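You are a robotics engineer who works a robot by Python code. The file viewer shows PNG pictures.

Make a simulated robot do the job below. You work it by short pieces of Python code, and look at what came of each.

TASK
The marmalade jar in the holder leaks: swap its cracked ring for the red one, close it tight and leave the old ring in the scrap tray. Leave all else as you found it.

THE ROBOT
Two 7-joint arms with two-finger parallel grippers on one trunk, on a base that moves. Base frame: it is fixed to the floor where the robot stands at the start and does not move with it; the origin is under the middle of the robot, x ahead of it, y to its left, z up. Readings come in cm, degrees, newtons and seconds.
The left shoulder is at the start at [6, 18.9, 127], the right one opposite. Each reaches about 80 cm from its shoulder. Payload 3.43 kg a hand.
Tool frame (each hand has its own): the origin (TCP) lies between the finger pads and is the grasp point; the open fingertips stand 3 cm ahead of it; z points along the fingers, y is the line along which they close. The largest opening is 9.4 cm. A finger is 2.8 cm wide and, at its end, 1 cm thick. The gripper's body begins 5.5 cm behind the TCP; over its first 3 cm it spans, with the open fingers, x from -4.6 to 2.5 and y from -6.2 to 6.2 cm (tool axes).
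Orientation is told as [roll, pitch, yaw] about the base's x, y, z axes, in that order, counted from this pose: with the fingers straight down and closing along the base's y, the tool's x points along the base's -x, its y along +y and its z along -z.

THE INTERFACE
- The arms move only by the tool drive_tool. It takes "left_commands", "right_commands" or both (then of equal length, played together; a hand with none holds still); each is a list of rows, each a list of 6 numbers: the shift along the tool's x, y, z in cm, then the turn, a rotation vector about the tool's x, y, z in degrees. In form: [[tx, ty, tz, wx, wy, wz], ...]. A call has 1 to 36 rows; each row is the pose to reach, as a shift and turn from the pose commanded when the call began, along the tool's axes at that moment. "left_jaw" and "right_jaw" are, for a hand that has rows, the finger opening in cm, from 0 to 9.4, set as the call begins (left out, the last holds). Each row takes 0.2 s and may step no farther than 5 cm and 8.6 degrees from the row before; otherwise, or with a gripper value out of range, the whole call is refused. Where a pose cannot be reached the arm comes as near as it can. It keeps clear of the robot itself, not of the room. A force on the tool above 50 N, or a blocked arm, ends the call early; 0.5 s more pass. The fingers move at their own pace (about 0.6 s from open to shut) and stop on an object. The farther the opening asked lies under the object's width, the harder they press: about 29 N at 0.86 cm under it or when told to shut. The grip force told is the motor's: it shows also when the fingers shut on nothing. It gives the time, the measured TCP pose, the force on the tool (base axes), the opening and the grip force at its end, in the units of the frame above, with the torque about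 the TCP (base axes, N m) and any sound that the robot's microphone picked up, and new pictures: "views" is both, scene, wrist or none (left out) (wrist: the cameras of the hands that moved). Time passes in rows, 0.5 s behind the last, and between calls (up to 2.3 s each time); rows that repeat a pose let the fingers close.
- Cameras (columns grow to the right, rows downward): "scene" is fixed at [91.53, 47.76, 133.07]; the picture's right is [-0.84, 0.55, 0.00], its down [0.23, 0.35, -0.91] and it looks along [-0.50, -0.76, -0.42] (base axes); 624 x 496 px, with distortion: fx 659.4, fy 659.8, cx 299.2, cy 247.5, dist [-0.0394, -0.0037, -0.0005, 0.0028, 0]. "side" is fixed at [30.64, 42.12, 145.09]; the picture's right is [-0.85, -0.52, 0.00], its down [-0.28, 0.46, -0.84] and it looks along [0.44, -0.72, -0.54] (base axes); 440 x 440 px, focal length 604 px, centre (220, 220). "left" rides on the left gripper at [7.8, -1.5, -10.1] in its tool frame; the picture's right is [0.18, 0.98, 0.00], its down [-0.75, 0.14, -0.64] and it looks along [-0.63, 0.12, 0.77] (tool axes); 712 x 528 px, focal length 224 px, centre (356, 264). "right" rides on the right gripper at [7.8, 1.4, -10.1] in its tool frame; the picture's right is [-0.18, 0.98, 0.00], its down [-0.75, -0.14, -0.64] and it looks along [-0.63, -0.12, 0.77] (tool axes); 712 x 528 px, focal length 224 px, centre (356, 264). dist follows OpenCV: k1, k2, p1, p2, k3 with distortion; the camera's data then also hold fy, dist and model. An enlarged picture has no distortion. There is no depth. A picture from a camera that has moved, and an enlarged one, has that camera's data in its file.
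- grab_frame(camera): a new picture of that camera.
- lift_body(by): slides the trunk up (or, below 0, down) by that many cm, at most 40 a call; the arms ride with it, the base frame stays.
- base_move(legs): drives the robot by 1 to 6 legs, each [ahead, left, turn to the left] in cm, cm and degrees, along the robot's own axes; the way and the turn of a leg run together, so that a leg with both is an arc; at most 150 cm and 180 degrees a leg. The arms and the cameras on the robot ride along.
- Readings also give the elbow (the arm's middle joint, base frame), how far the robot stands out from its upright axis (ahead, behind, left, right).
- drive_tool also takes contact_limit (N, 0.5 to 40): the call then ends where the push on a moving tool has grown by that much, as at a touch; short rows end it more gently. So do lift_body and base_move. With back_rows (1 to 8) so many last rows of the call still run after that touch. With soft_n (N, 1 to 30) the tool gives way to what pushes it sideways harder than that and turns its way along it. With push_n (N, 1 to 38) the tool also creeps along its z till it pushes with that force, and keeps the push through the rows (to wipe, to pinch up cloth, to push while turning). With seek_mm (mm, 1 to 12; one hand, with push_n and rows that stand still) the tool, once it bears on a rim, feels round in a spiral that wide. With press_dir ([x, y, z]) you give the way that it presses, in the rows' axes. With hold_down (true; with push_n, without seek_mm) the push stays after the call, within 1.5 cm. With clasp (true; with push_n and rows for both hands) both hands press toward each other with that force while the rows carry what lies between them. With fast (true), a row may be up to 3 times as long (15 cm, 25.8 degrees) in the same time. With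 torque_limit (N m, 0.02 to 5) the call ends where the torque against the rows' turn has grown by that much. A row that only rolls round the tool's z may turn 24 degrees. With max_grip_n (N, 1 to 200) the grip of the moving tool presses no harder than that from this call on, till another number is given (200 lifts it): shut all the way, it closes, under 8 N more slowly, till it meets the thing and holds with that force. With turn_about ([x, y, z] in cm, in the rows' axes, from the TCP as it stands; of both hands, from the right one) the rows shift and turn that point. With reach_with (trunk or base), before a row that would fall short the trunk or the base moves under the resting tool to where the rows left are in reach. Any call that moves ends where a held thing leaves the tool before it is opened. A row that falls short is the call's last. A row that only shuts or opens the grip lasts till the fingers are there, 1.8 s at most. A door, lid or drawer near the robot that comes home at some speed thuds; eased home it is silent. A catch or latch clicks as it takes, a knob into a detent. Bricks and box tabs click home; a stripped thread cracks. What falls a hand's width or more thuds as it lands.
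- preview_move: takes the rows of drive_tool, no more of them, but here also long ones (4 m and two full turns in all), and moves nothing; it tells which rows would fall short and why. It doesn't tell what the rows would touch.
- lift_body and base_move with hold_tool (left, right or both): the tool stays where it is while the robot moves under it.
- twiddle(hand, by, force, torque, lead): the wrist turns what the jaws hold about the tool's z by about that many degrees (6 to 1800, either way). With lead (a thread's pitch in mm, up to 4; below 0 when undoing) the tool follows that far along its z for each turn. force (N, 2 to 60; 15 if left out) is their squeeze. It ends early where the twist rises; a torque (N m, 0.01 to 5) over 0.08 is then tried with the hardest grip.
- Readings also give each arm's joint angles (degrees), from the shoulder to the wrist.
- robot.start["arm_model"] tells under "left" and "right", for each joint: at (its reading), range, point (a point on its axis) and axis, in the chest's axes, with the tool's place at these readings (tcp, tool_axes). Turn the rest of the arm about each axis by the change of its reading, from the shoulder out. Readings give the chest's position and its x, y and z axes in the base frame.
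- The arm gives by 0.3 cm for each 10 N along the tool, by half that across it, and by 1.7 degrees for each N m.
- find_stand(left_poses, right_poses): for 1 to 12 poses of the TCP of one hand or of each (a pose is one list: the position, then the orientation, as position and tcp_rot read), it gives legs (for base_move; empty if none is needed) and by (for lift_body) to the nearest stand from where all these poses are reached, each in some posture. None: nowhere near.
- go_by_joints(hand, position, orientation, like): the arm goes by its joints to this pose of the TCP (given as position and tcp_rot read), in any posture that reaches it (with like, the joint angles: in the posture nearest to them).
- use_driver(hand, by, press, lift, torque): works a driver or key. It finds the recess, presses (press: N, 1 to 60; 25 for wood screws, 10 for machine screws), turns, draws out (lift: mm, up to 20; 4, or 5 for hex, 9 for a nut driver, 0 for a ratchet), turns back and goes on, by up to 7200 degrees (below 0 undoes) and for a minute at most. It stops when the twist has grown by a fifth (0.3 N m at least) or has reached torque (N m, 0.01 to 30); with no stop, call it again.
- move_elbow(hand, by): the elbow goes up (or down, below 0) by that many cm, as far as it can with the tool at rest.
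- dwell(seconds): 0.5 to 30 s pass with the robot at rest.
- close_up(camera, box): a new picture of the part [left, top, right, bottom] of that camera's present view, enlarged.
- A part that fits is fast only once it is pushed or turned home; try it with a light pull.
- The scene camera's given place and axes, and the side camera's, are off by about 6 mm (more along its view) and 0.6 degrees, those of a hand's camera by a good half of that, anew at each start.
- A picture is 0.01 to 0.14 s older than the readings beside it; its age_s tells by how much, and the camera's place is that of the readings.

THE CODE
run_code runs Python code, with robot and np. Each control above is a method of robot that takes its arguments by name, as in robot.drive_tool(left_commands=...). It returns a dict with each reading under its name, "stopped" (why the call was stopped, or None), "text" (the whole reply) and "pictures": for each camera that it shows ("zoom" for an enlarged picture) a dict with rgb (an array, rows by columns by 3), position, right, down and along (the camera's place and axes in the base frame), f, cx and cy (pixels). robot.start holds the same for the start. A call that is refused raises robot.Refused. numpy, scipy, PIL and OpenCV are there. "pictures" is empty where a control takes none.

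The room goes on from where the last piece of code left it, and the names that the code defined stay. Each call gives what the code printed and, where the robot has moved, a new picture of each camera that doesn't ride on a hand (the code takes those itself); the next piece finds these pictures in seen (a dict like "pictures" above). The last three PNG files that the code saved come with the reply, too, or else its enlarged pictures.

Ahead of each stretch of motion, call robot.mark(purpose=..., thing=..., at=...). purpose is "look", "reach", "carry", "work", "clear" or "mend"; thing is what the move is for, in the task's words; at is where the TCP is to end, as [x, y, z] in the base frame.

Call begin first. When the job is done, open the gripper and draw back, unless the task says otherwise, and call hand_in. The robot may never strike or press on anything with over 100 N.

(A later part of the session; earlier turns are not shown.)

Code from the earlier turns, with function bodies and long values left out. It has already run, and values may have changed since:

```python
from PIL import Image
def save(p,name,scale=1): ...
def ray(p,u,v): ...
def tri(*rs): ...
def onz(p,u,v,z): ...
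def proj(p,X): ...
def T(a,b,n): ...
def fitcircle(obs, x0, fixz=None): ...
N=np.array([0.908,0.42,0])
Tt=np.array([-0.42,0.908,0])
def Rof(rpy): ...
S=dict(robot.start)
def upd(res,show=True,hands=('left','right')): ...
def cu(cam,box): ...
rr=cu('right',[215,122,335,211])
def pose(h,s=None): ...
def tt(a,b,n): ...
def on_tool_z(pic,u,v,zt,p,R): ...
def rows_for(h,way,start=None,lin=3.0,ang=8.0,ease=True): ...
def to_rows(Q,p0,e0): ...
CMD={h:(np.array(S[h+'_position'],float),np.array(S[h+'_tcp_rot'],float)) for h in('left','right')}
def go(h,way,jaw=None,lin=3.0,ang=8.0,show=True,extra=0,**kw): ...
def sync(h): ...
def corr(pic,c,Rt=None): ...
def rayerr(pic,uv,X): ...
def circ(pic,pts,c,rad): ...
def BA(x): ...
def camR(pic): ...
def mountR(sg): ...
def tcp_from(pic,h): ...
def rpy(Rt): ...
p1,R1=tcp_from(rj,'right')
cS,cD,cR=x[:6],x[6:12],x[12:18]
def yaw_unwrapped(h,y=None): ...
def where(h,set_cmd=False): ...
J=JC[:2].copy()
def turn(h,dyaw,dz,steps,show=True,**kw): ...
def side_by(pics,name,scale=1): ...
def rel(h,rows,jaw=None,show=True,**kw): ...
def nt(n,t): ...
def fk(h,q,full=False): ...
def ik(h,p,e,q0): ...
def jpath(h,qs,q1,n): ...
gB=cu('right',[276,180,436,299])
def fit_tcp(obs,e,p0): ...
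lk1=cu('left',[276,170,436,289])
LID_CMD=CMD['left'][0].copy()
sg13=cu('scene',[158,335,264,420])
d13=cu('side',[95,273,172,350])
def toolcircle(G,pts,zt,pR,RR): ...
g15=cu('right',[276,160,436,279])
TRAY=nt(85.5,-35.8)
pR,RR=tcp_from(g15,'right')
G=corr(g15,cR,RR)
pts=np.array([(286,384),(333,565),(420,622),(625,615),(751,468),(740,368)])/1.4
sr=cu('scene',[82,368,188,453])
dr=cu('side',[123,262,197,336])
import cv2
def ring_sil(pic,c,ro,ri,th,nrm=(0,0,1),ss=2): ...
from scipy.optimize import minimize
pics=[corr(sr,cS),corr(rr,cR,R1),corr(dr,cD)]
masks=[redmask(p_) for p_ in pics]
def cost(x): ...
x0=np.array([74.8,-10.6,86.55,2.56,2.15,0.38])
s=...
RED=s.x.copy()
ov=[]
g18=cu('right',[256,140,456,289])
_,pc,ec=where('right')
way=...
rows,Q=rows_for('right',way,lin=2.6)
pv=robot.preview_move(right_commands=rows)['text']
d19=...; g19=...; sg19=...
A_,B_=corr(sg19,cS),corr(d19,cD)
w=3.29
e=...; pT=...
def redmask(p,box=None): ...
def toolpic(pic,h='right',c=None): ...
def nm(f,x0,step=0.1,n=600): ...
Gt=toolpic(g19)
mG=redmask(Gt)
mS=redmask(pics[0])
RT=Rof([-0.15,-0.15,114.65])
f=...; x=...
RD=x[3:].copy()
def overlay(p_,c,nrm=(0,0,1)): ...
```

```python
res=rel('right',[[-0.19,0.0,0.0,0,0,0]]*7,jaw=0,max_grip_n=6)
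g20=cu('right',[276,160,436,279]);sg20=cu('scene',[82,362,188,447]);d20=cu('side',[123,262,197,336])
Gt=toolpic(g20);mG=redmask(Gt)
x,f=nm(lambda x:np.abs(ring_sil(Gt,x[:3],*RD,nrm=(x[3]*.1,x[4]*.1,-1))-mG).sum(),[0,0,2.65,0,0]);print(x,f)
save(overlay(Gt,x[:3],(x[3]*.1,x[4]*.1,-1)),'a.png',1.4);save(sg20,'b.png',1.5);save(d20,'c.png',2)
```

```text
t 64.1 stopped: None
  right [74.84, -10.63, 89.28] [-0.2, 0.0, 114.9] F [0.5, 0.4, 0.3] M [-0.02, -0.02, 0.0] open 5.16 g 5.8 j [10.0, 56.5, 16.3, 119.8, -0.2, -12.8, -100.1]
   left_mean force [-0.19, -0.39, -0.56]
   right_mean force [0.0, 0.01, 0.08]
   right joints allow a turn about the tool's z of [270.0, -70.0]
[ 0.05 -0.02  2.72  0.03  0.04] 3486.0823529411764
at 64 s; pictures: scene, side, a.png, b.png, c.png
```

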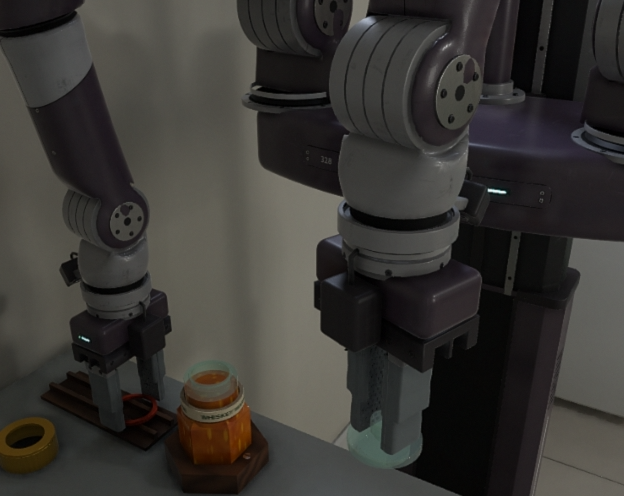

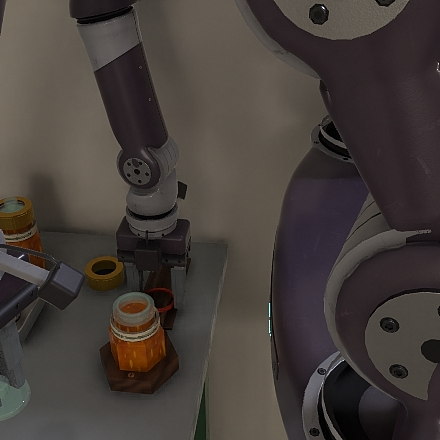

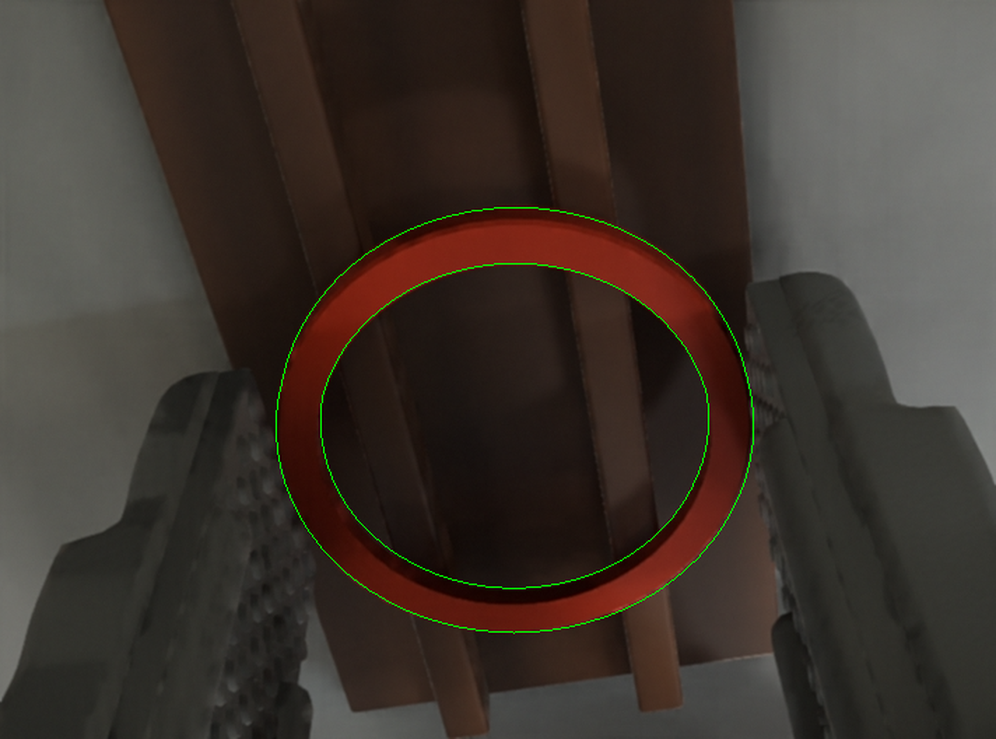

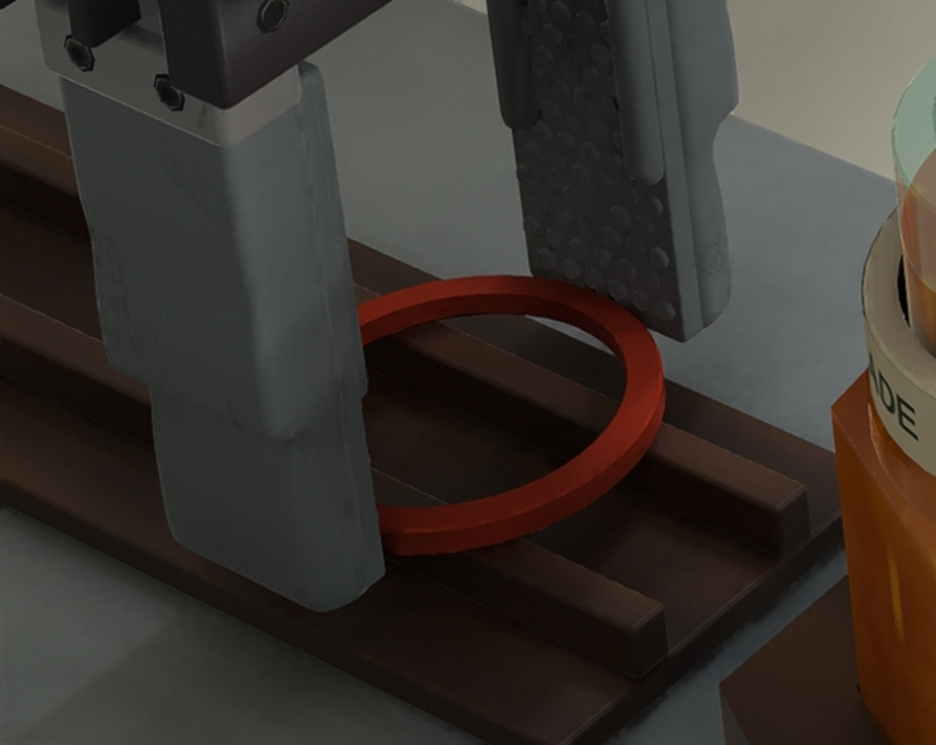

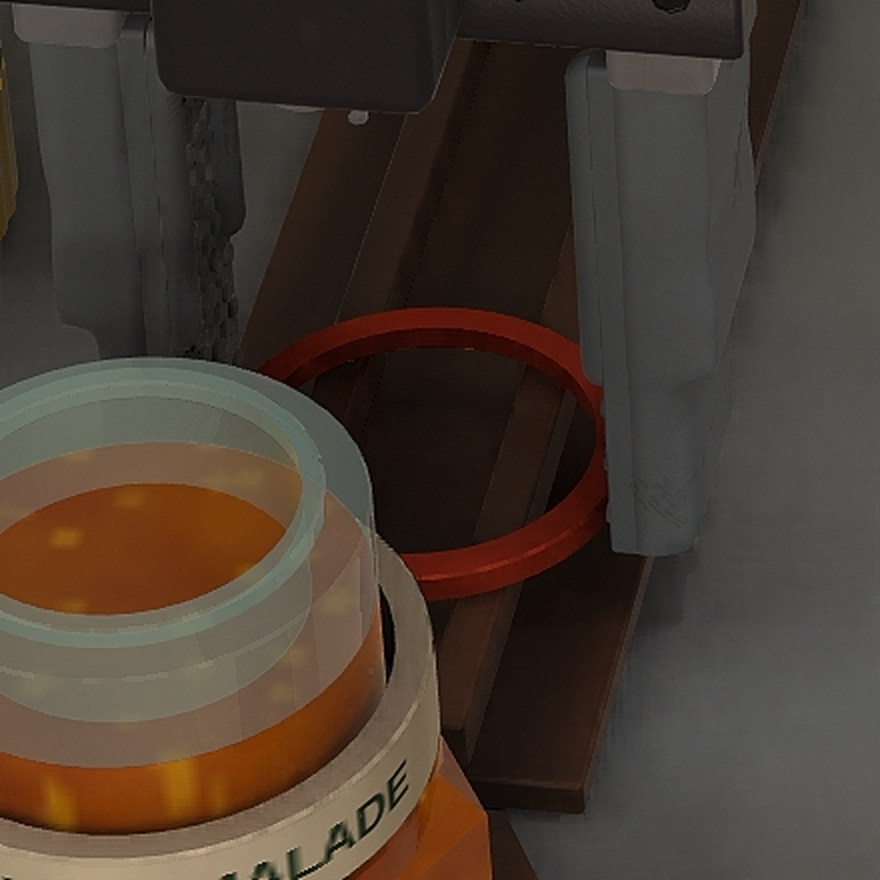

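```python
CMD['right']=(np.array([74.68,-10.72,89.25]),np.array([0,0,114.85]))
robot.mark(purpose="carry",thing="red ring",at=[69.87,-0.08,98.65])
way=[([74.68,-10.72,91.2],[0,0,115]),([74.2,-9.6,98.8],[0,0,115]),([72.4,-5.6,101.0],[0,0,115]),([70.0,-0.4,100.7],[0,0,115]),([69.87,-0.08,99.45],[0,0,115])]
rows,Q=rows_for('right',way,lin=2.2);pv=robot.preview_move(right_commands=rows)['text'];print(len(rows),pv);print(np.c_[np.linalg.norm(Q[:,:2]-J,axis=1),Q[:,2]-3].T)
if 'every row' in pv:
    res=go('right',way,lin=2.2)
    _=where('right')
    g21=cu('right',[276,160,436,279]);sg21=cu('scene',[158,335,264,420]);d21=cu('side',[95,273,172,350])
    save(g21,'a.png',1.4);save(sg21,'b.png',1.5);save(d21,'c.png',2)
```

```text
10 every row is in reach
[[11.66 11.53 11.19 10.69  9.75  7.58  5.31  2.71  0.64  0.02]
 [88.43 90.8  93.17 95.17 96.58 97.72 98.   97.93 97.77 96.45]]
t 66.6 stopped: None
  right [69.96, 0.06, 99.74] [-0.2, 0.0, 114.9] F [0.5, -0.4, 0.2] M [0.04, -0.01, -0.02] open 5.16 g 6.2 j [-14.8, 38.5, 10.0, 131.9, 6.2, -0.5, -81.6]
   right joints allow a turn about the tool's z of [360.0, -260.0]
   true right [69.77  0.   99.71] [ -0.11  -0.02 114.87] cmd [69.87 -0.08 99.45] [  0.   0. 115.]
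at 67 s; pictures: scene, side, a.png, b.png, c.png
```

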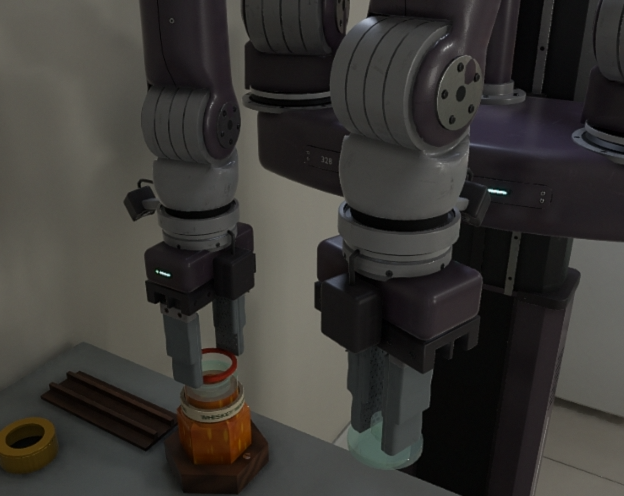

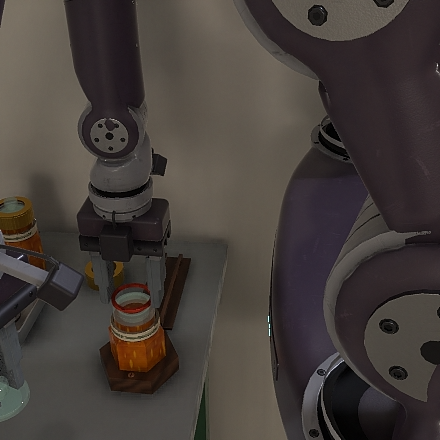

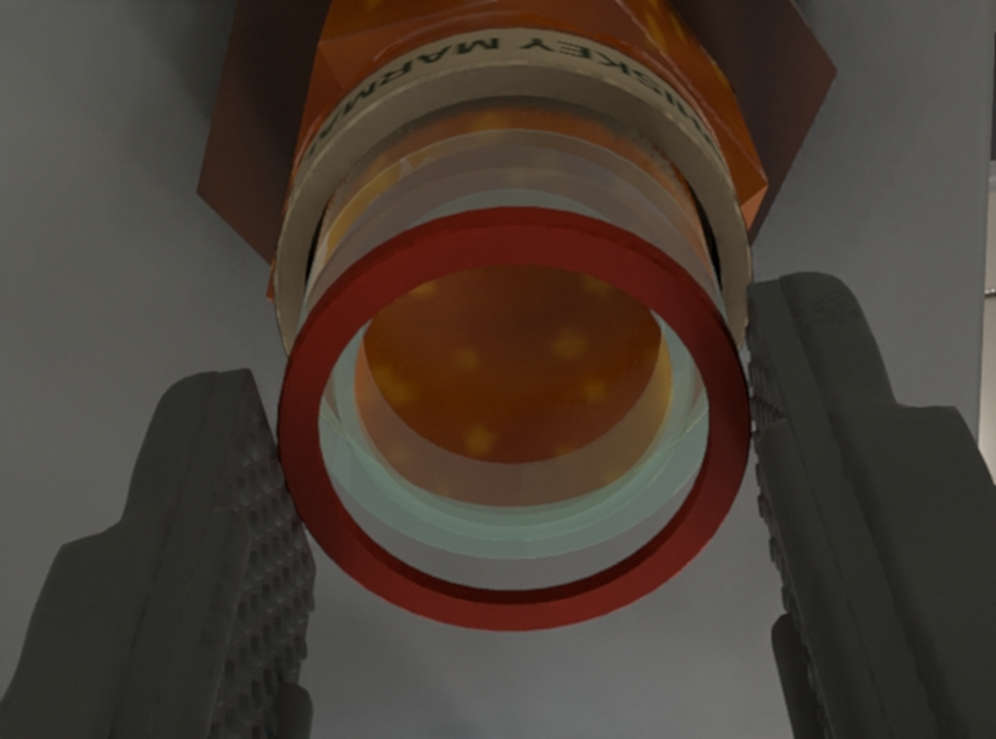

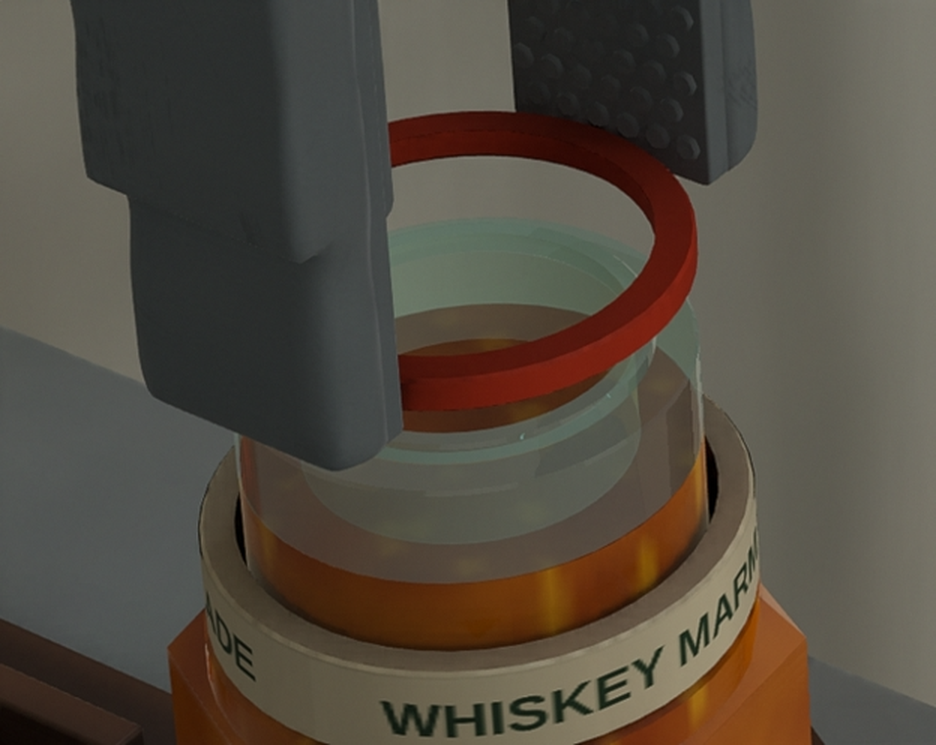

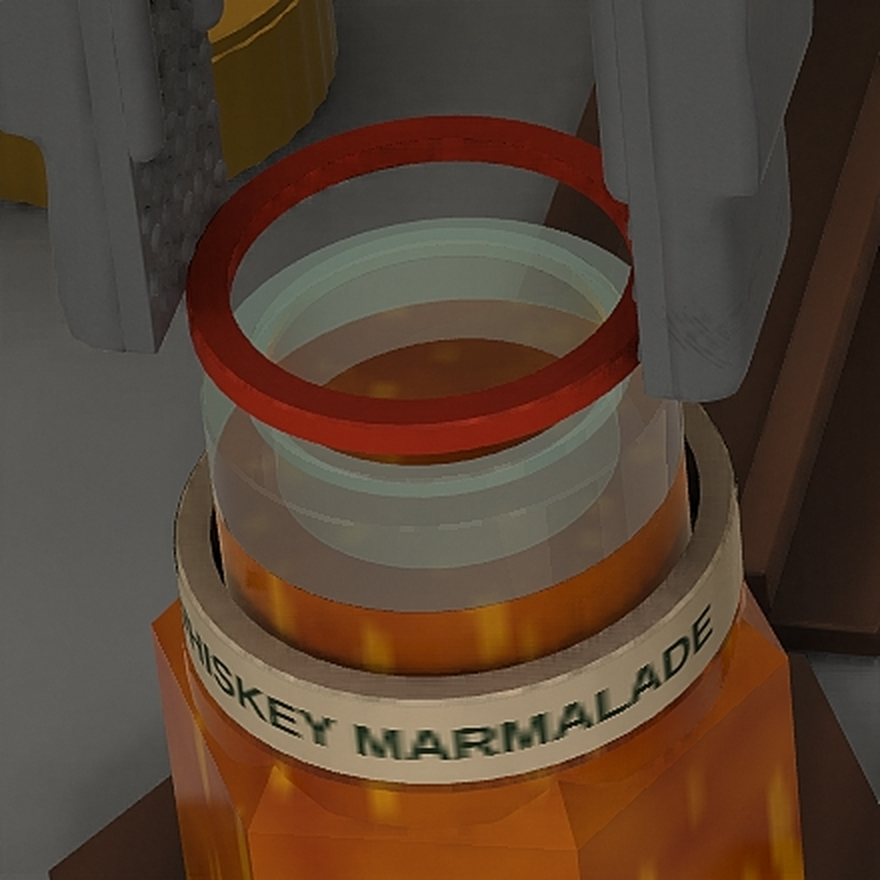

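```python
def redall(p):
    a=cv2.GaussianBlur(p['rgb'].astype(float),(0,0),0.7)
    return ((a[...,0]>2.0*a[...,1]+4)&(a[...,0]>25)&(a[...,1]<1.9*a[...,2]+6)).astype(np.uint8)
A_,B_=corr(sg21,cS),corr(d21,cD)
mA,mB=redall(A_),redall(B_)
vA=np.zeros(mA.shape);vA[:290,275:]=1;vB=np.zeros(mB.shape);vB[:235,:296]=1
c_=lambda x,th:(np.abs(ring_sil(A_,x[:3],2.56,2.11,th,nrm=(x[3]*.1,x[4]*.1,1))-mA)*vA).sum()+(np.abs(ring_sil(B_,x[:3],2.56,2.11,th,nrm=(x[3]*.1,x[4]*.1,1))-mB)*vB).sum()
x,f=nm(lambda x:c_(x,x[5]),[69.87,-0.08,97,0,0,0.33]);print(x,f)
RD=np.array([2.56,2.11,x[5]]);XR=x.copy()
side_by([overlay(A_,x[:3],(x[3]*.1,x[4]*.1,1)),overlay(B_,x[:3],(x[3]*.1,x[4]*.1,1))],'a.png',1.4)
side_by([overlay(corr(sg13,cS),np.array([69.87,-0.08,96.02])),overlay(corr(d13,cD),np.array([69.87,-0.08,96.02]))],'b.png',1.4)
Image.fromarray(np.hstack([mA[:440],mB])*255).save('c.png')
```

```text
[69.87 -0.06 96.99 -0.1  -0.02  0.28] 2332.0196078431372
at 67 s; pictures: a.png, b.png, c.png
```

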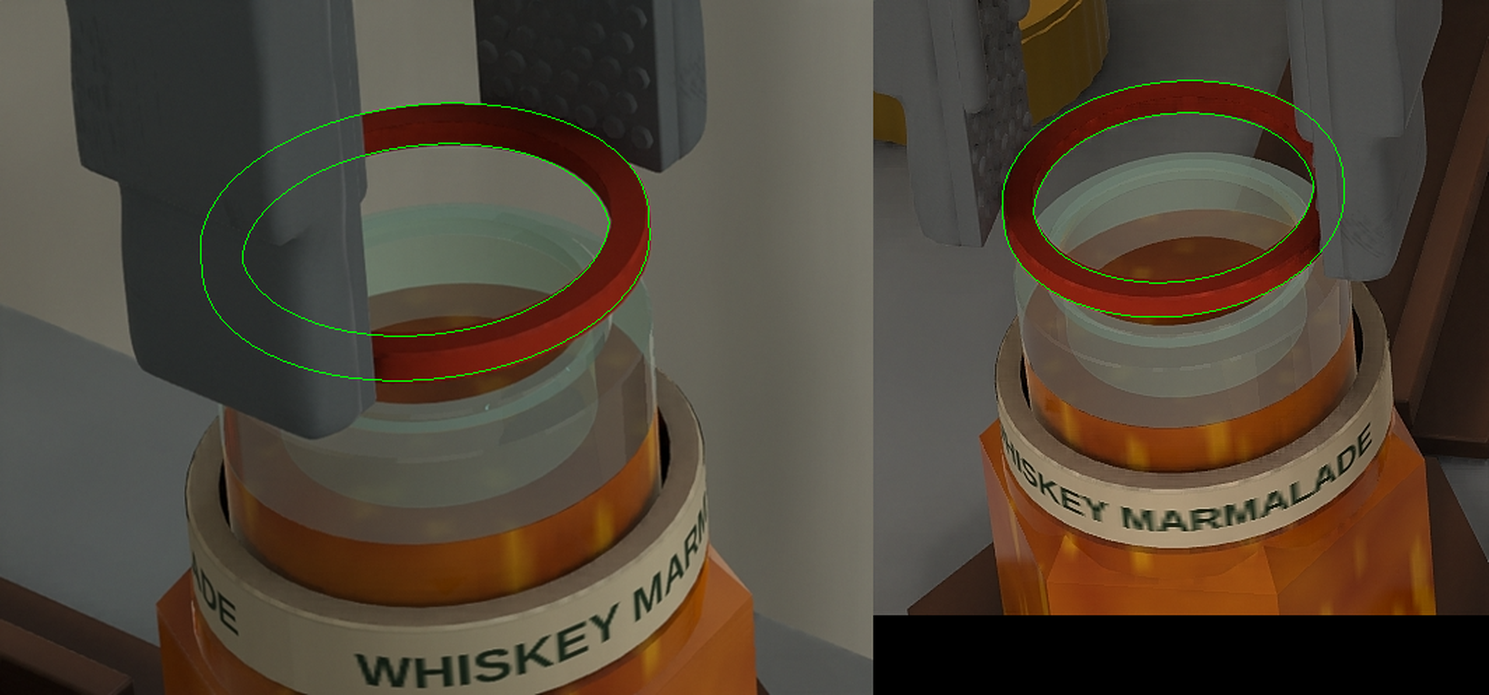

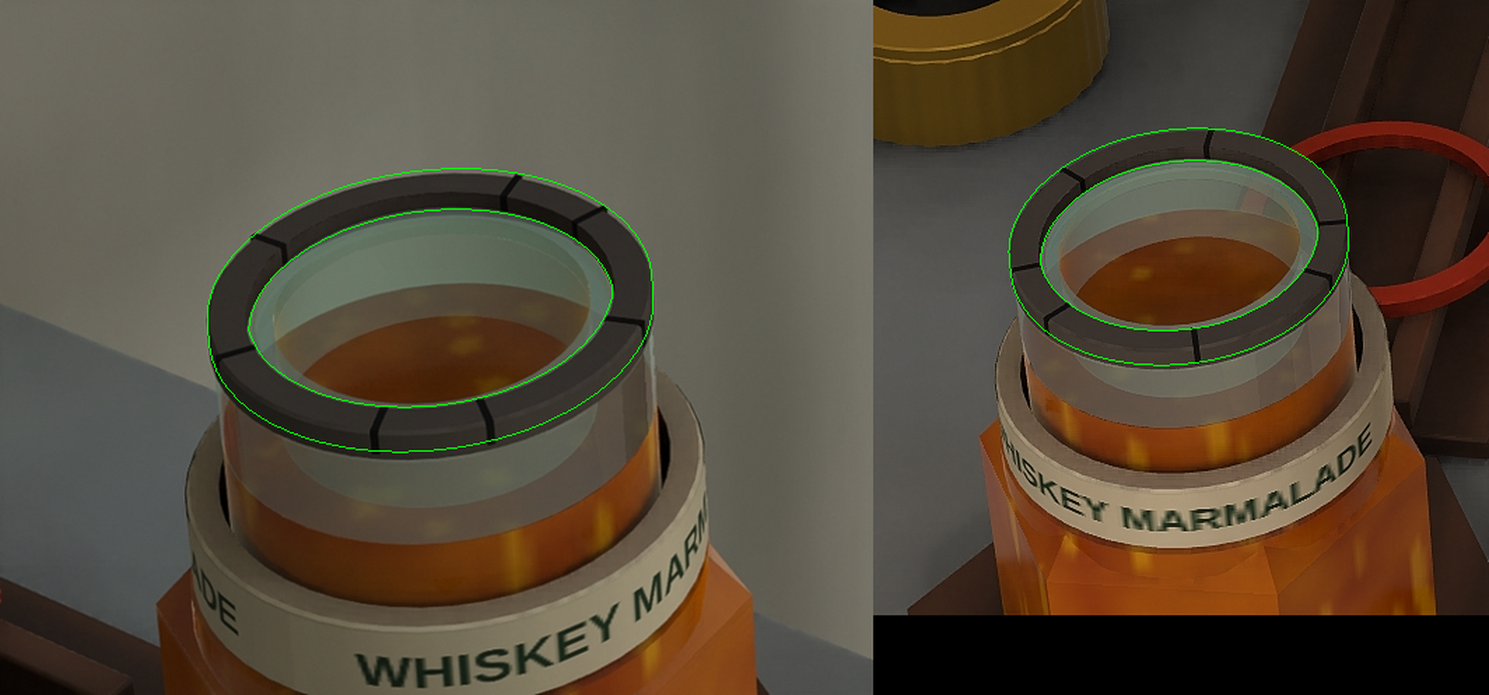

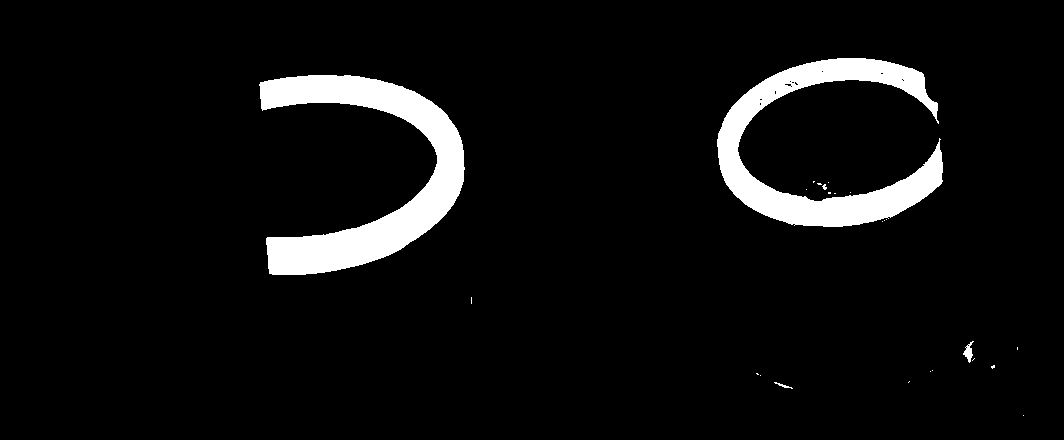

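```python
res=rel('right',[[0.02,0,z,0,0,0] for z in (0.3,0.55,0.72,0.84,0.94,1.02)],contact_limit=3)
def fit_ring_on_jar(sg,dd,vA=None,vB=None):
    A_,B_=corr(sg,cS),corr(dd,cD);mA,mB=redall(A_),redall(B_)
    if vA is None: vA=np.ones(mA.shape)
    if vB is None: vB=np.ones(mB.shape)
    c0=np.array([69.87,-0.08,96.0])
    vA=vA*cv2.dilate(ring_sil(A_,c0,*RD),np.ones((35,35)));vB=vB*cv2.dilate(ring_sil(B_,c0,*RD),np.ones((25,25)))
    c_=lambda x:(np.abs(ring_sil(A_,x[:3],*RD,nrm=(x[3]*.1,x[4]*.1,1))-mA)*vA).sum()+(np.abs(ring_sil(B_,x[:3],*RD,nrm=(x[3]*.1,x[4]*.1,1))-mB)*vB).sum()
    return nm(c_,[69.87,-0.08,96.0,0,0],n=400)
g22=cu('right',[276,160,436,279]);sg22=cu('scene',[158,335,264,420]);d22=cu('side',[95,273,172,350])
vA=np.zeros(mA.shape);vA[:,282:]=1;vB=np.zeros(mB.shape);vB[:,:285]=1
print(fit_ring_on_jar(sg22,d22,vA,vB))
save(g22,'a.png',1.4);save(sg22,'b.png',1.5);save(d22,'c.png',2)
```

```text
t 68.6 stopped: stopped in row 6 (right hand): the force on the tool changed by as much as was asked; the commanded pose now lies on the row's line, as far along as the tool got
  right [69.91, 0.01, 98.67] [-0.1, 0.0, 114.9] F [0.1, 0.6, 2.0] M [0.03, 0.03, -0.02] open 5.16 g 5.5 j [-14.9, 37.2, 14.8, 128.5, 5.0, -0.6, -80.3]
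   right joints allow a turn about the tool's z of [360.0, -260.0]
   stopped in row 6 (right hand) the force on the tool changed by as much as was asked; the commanded pose now lies on the row's line, as far along as the tool got
(array([69.83, -0.03, 95.97, -0.03,  0.07]), np.float64(3140.654901960784))
at 69 s; pictures: scene, side, a.png, b.png, c.png
```

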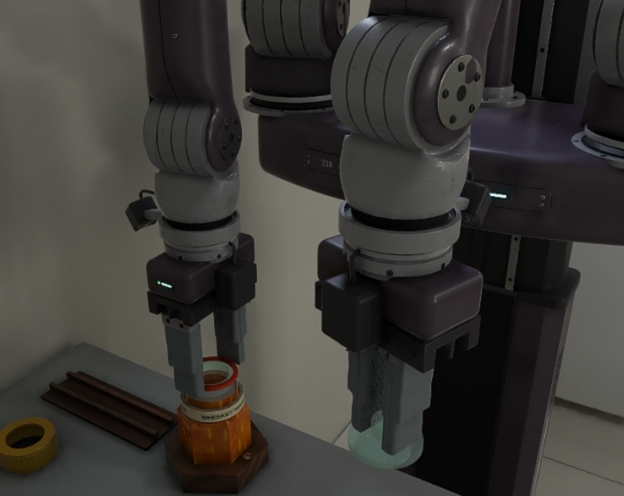

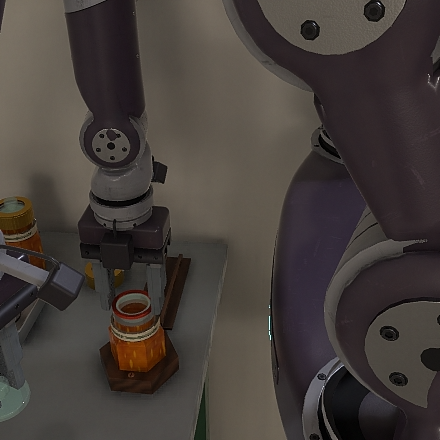

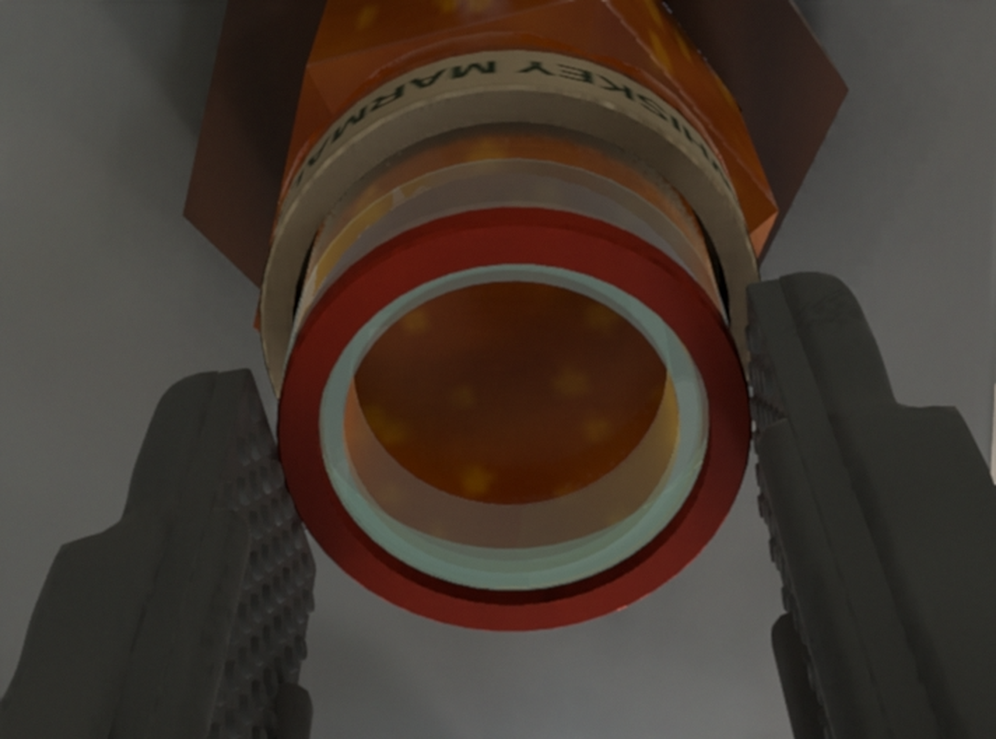

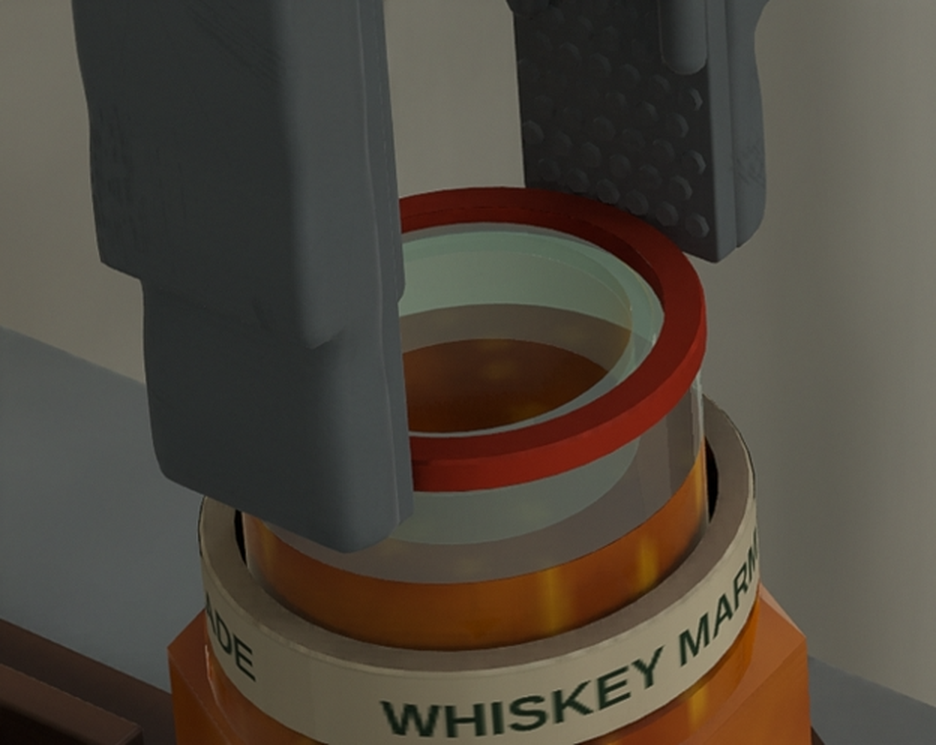

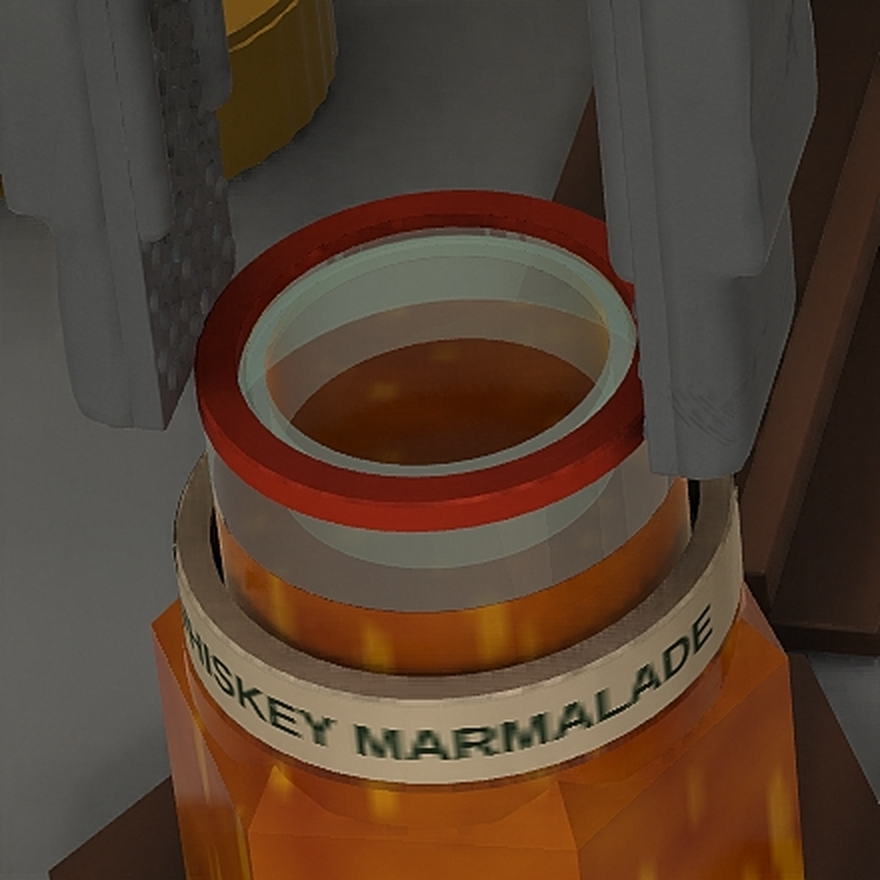

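```python
print(S['chest position'])
_,pc,ec=where('right');CMD['right']=(np.array([69.82,0.0,98.62]),np.array([0,0,114.9]))
robot.mark(purpose="clear",thing="red ring",at=[69.8,0.0,101.6])
res=rel('right',[[0,0,-z,0,0,0] for z in (0,0,0,0.8,2.0,3.0)],jaw=7.4)
sg23=cu('scene',[158,335,264,420]);d23=cu('side',[95,273,172,350]);g23=cu('right',[276,140,436,259])
xr,_=fit_ring_on_jar(sg23,d23);print(xr)
save(g23,'a.png',1.4);side_by([sg23,d23],'b.png',1.4)
```

```text
[35.39, -2.64, 126.57]
   true right [69.73  0.04 98.58] [ -0.05   0.03 114.84] cmd [69.88 -0.1  98.43] [  0.   0. 115.]
t 70.5 stopped: None
  right [69.94, 0.11, 101.55] [-0.1, 0.0, 114.9] F [0.8, -0.5, -0.1] M [0.01, -0.02, 0.02] open 7.48 g 0.2 j [-15.0, 29.8, 15.1, 129.9, -0.5, 5.1, -74.8]
   right joints allow a turn about the tool's z of [250.0, -100.0]
[69.83 -0.04 95.95  0.04  0.08]
at 71 s; pictures: scene, side, a.png, b.png
```

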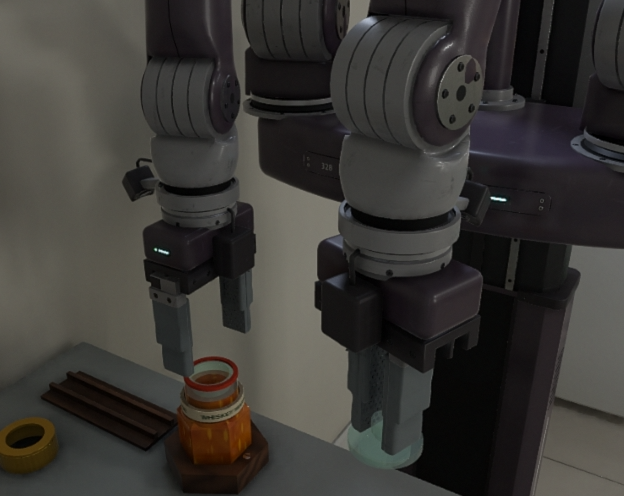

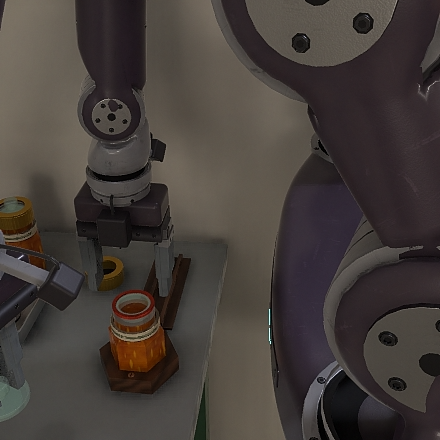

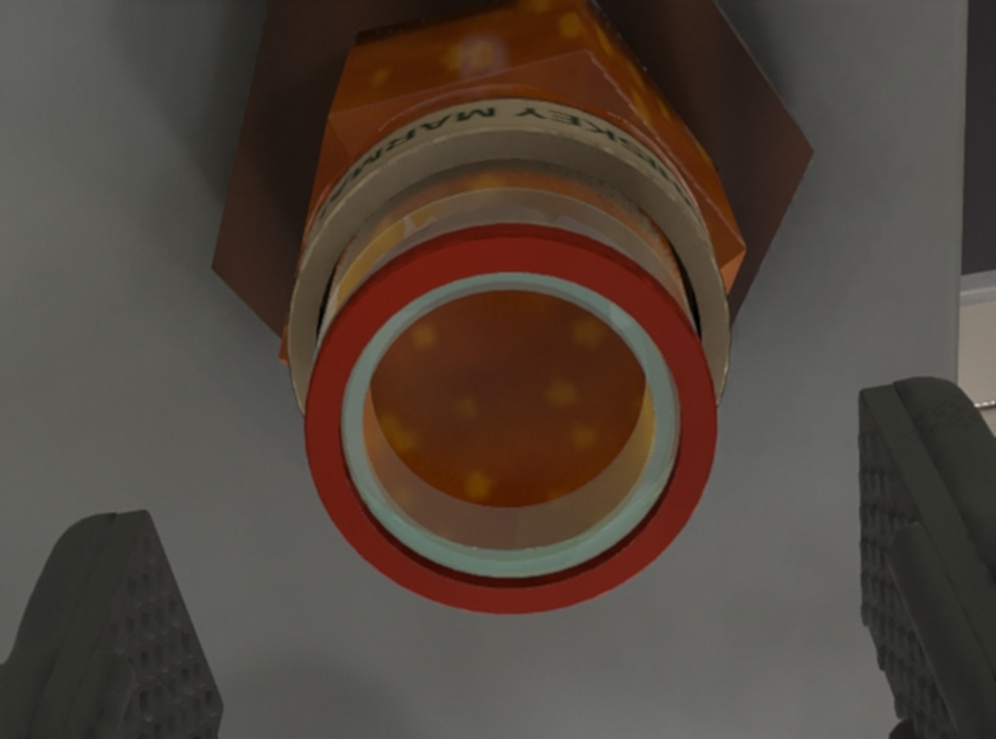

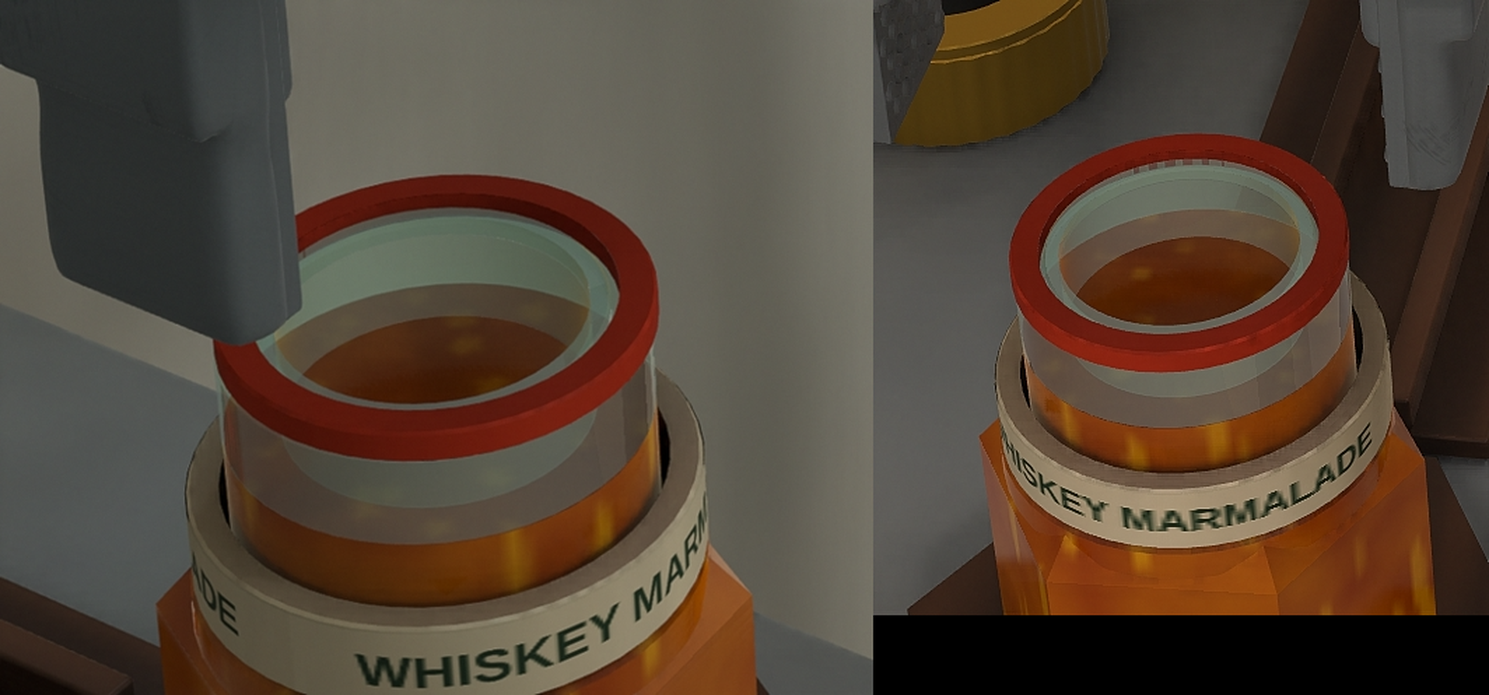

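```python
CMD['right']=(np.array([69.82,0.05,101.55]),np.array([0,0,114.9]))
robot.mark(purpose="reach",thing="screw band",at=[86.1,-11.5,88.3])
way=[([*nt(69,-39.5),100.8],[0,0,66]),([86.0,-11.45,94.0],[0,0,12]),([86.1,-11.53,90.6],[0,0,-7]),([86.1,-11.53,88.6],[0,0,-10])]
rows,Q=rows_for('right',way,lin=2.4,ang=8.4);pv=robot.preview_move(right_commands=rows)['text'];print(len(rows),pv)
for q in Q[::2]:
    c=q[:3]+Rof(q[3:])@np.array([8.5,1.4,-10.5]);print(np.array([q[:3]@N,q[:3]@Tt,q[2],q[5]]),'cam',np.array([c@N,c@Tt,c[2]]))
if 'every row' in pv:
    res=go('right',way,lin=2.4,ang=8.4);_=where('right')
    g24=cu('right',[276,180,436,299]);side_by([gB,g24],'a.png')
    robot.mark(purpose="carry",thing="glass lid",at=[69.9,-0.07,99.8])
    _=where('left')
    res=go('left',[([69.9,2.5,104.2],[0,0,5]),([LID_CMD[0]-0.05,LID_CMD[1],102.4],[0,0,5]),([LID_CMD[0]-0.05,LID_CMD[1],101.0],[0,0,5])],lin=2.8)
    _=where('left')
    lk3=cu('left',[276,170,436,289]);sg25=cu('scene',[158,325,264,410]);d25=cu('side',[95,263,172,340])
    side_by([lk1,lk3],'b.png');side_by([sg25,d25],'c.png',1.4)
```

```text
16 every row is in reach
[ 64.47 -31.24 101.53 106.84] cam [ 61.9  -39.46 112.03]
[ 66.45 -34.88 101.34  90.73] cam [ 61.7  -42.07 111.84]
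[ 68.21 -38.06 101.02  74.62] cam [ 61.66 -43.65 111.52]
[ 69.8  -40.78 100.43  58.51] cam [ 61.94 -44.33 110.93]
[ 71.44 -43.51  98.72  42.39] cam [ 62.91 -44.74 109.22]
[ 72.77 -45.68  96.28  26.28] cam [ 64.23 -44.49 106.78]
[ 73.29 -46.53  93.72  10.17] cam [ 65.42 -43.03 104.22]
[ 73.34 -46.63  90.84  -5.94] cam [ 66.75 -41.08 101.34]
t 74.3 stopped: None
  right [86.09, -11.48, 88.59] [0.1, 0.0, -9.6] F [0.0, 0.1, 0.0] M [-0.01, 0.0, 0.02] open 7.48 g 0.2 j [15.4, 59.9, 14.0, 96.7, 0.1, 9.2, 18.7]
   right joints allow a turn about the tool's z of [150.0, -190.0]
   true right [ 86.09 -11.4   88.54] [ 0.06 -0.05 -9.63] cmd [ 86.1  -11.53  88.6 ] [  0.   0. -10.]
   true left [ 67.03  21.66 105.6 ] [0.1  0.   5.18] cmd [ 67.13  21.68 105.5 ] [0. 0. 5.]
t 76.5 stopped: None
  left [69.86, -0.05, 101.05] [0.0, 0.0, 5.2] F [-0.2, 0.6, -1.2] M [-0.02, 0.01, 0.04] open 1.86 g 14.6 j [-49.2, 38.5, 19.1, 95.6, 0.0, 26.7, 29.9]
   left joints allow a turn about the tool's z of [200.0, -140.0]
   true left [ 69.92  -0.07 100.95] [ 0.04 -0.07  5.15] cmd [ 70.03  -0.14 101.  ] [0. 0. 5.]
at 76 s; pictures: scene, side, a.png, b.png, c.png
```

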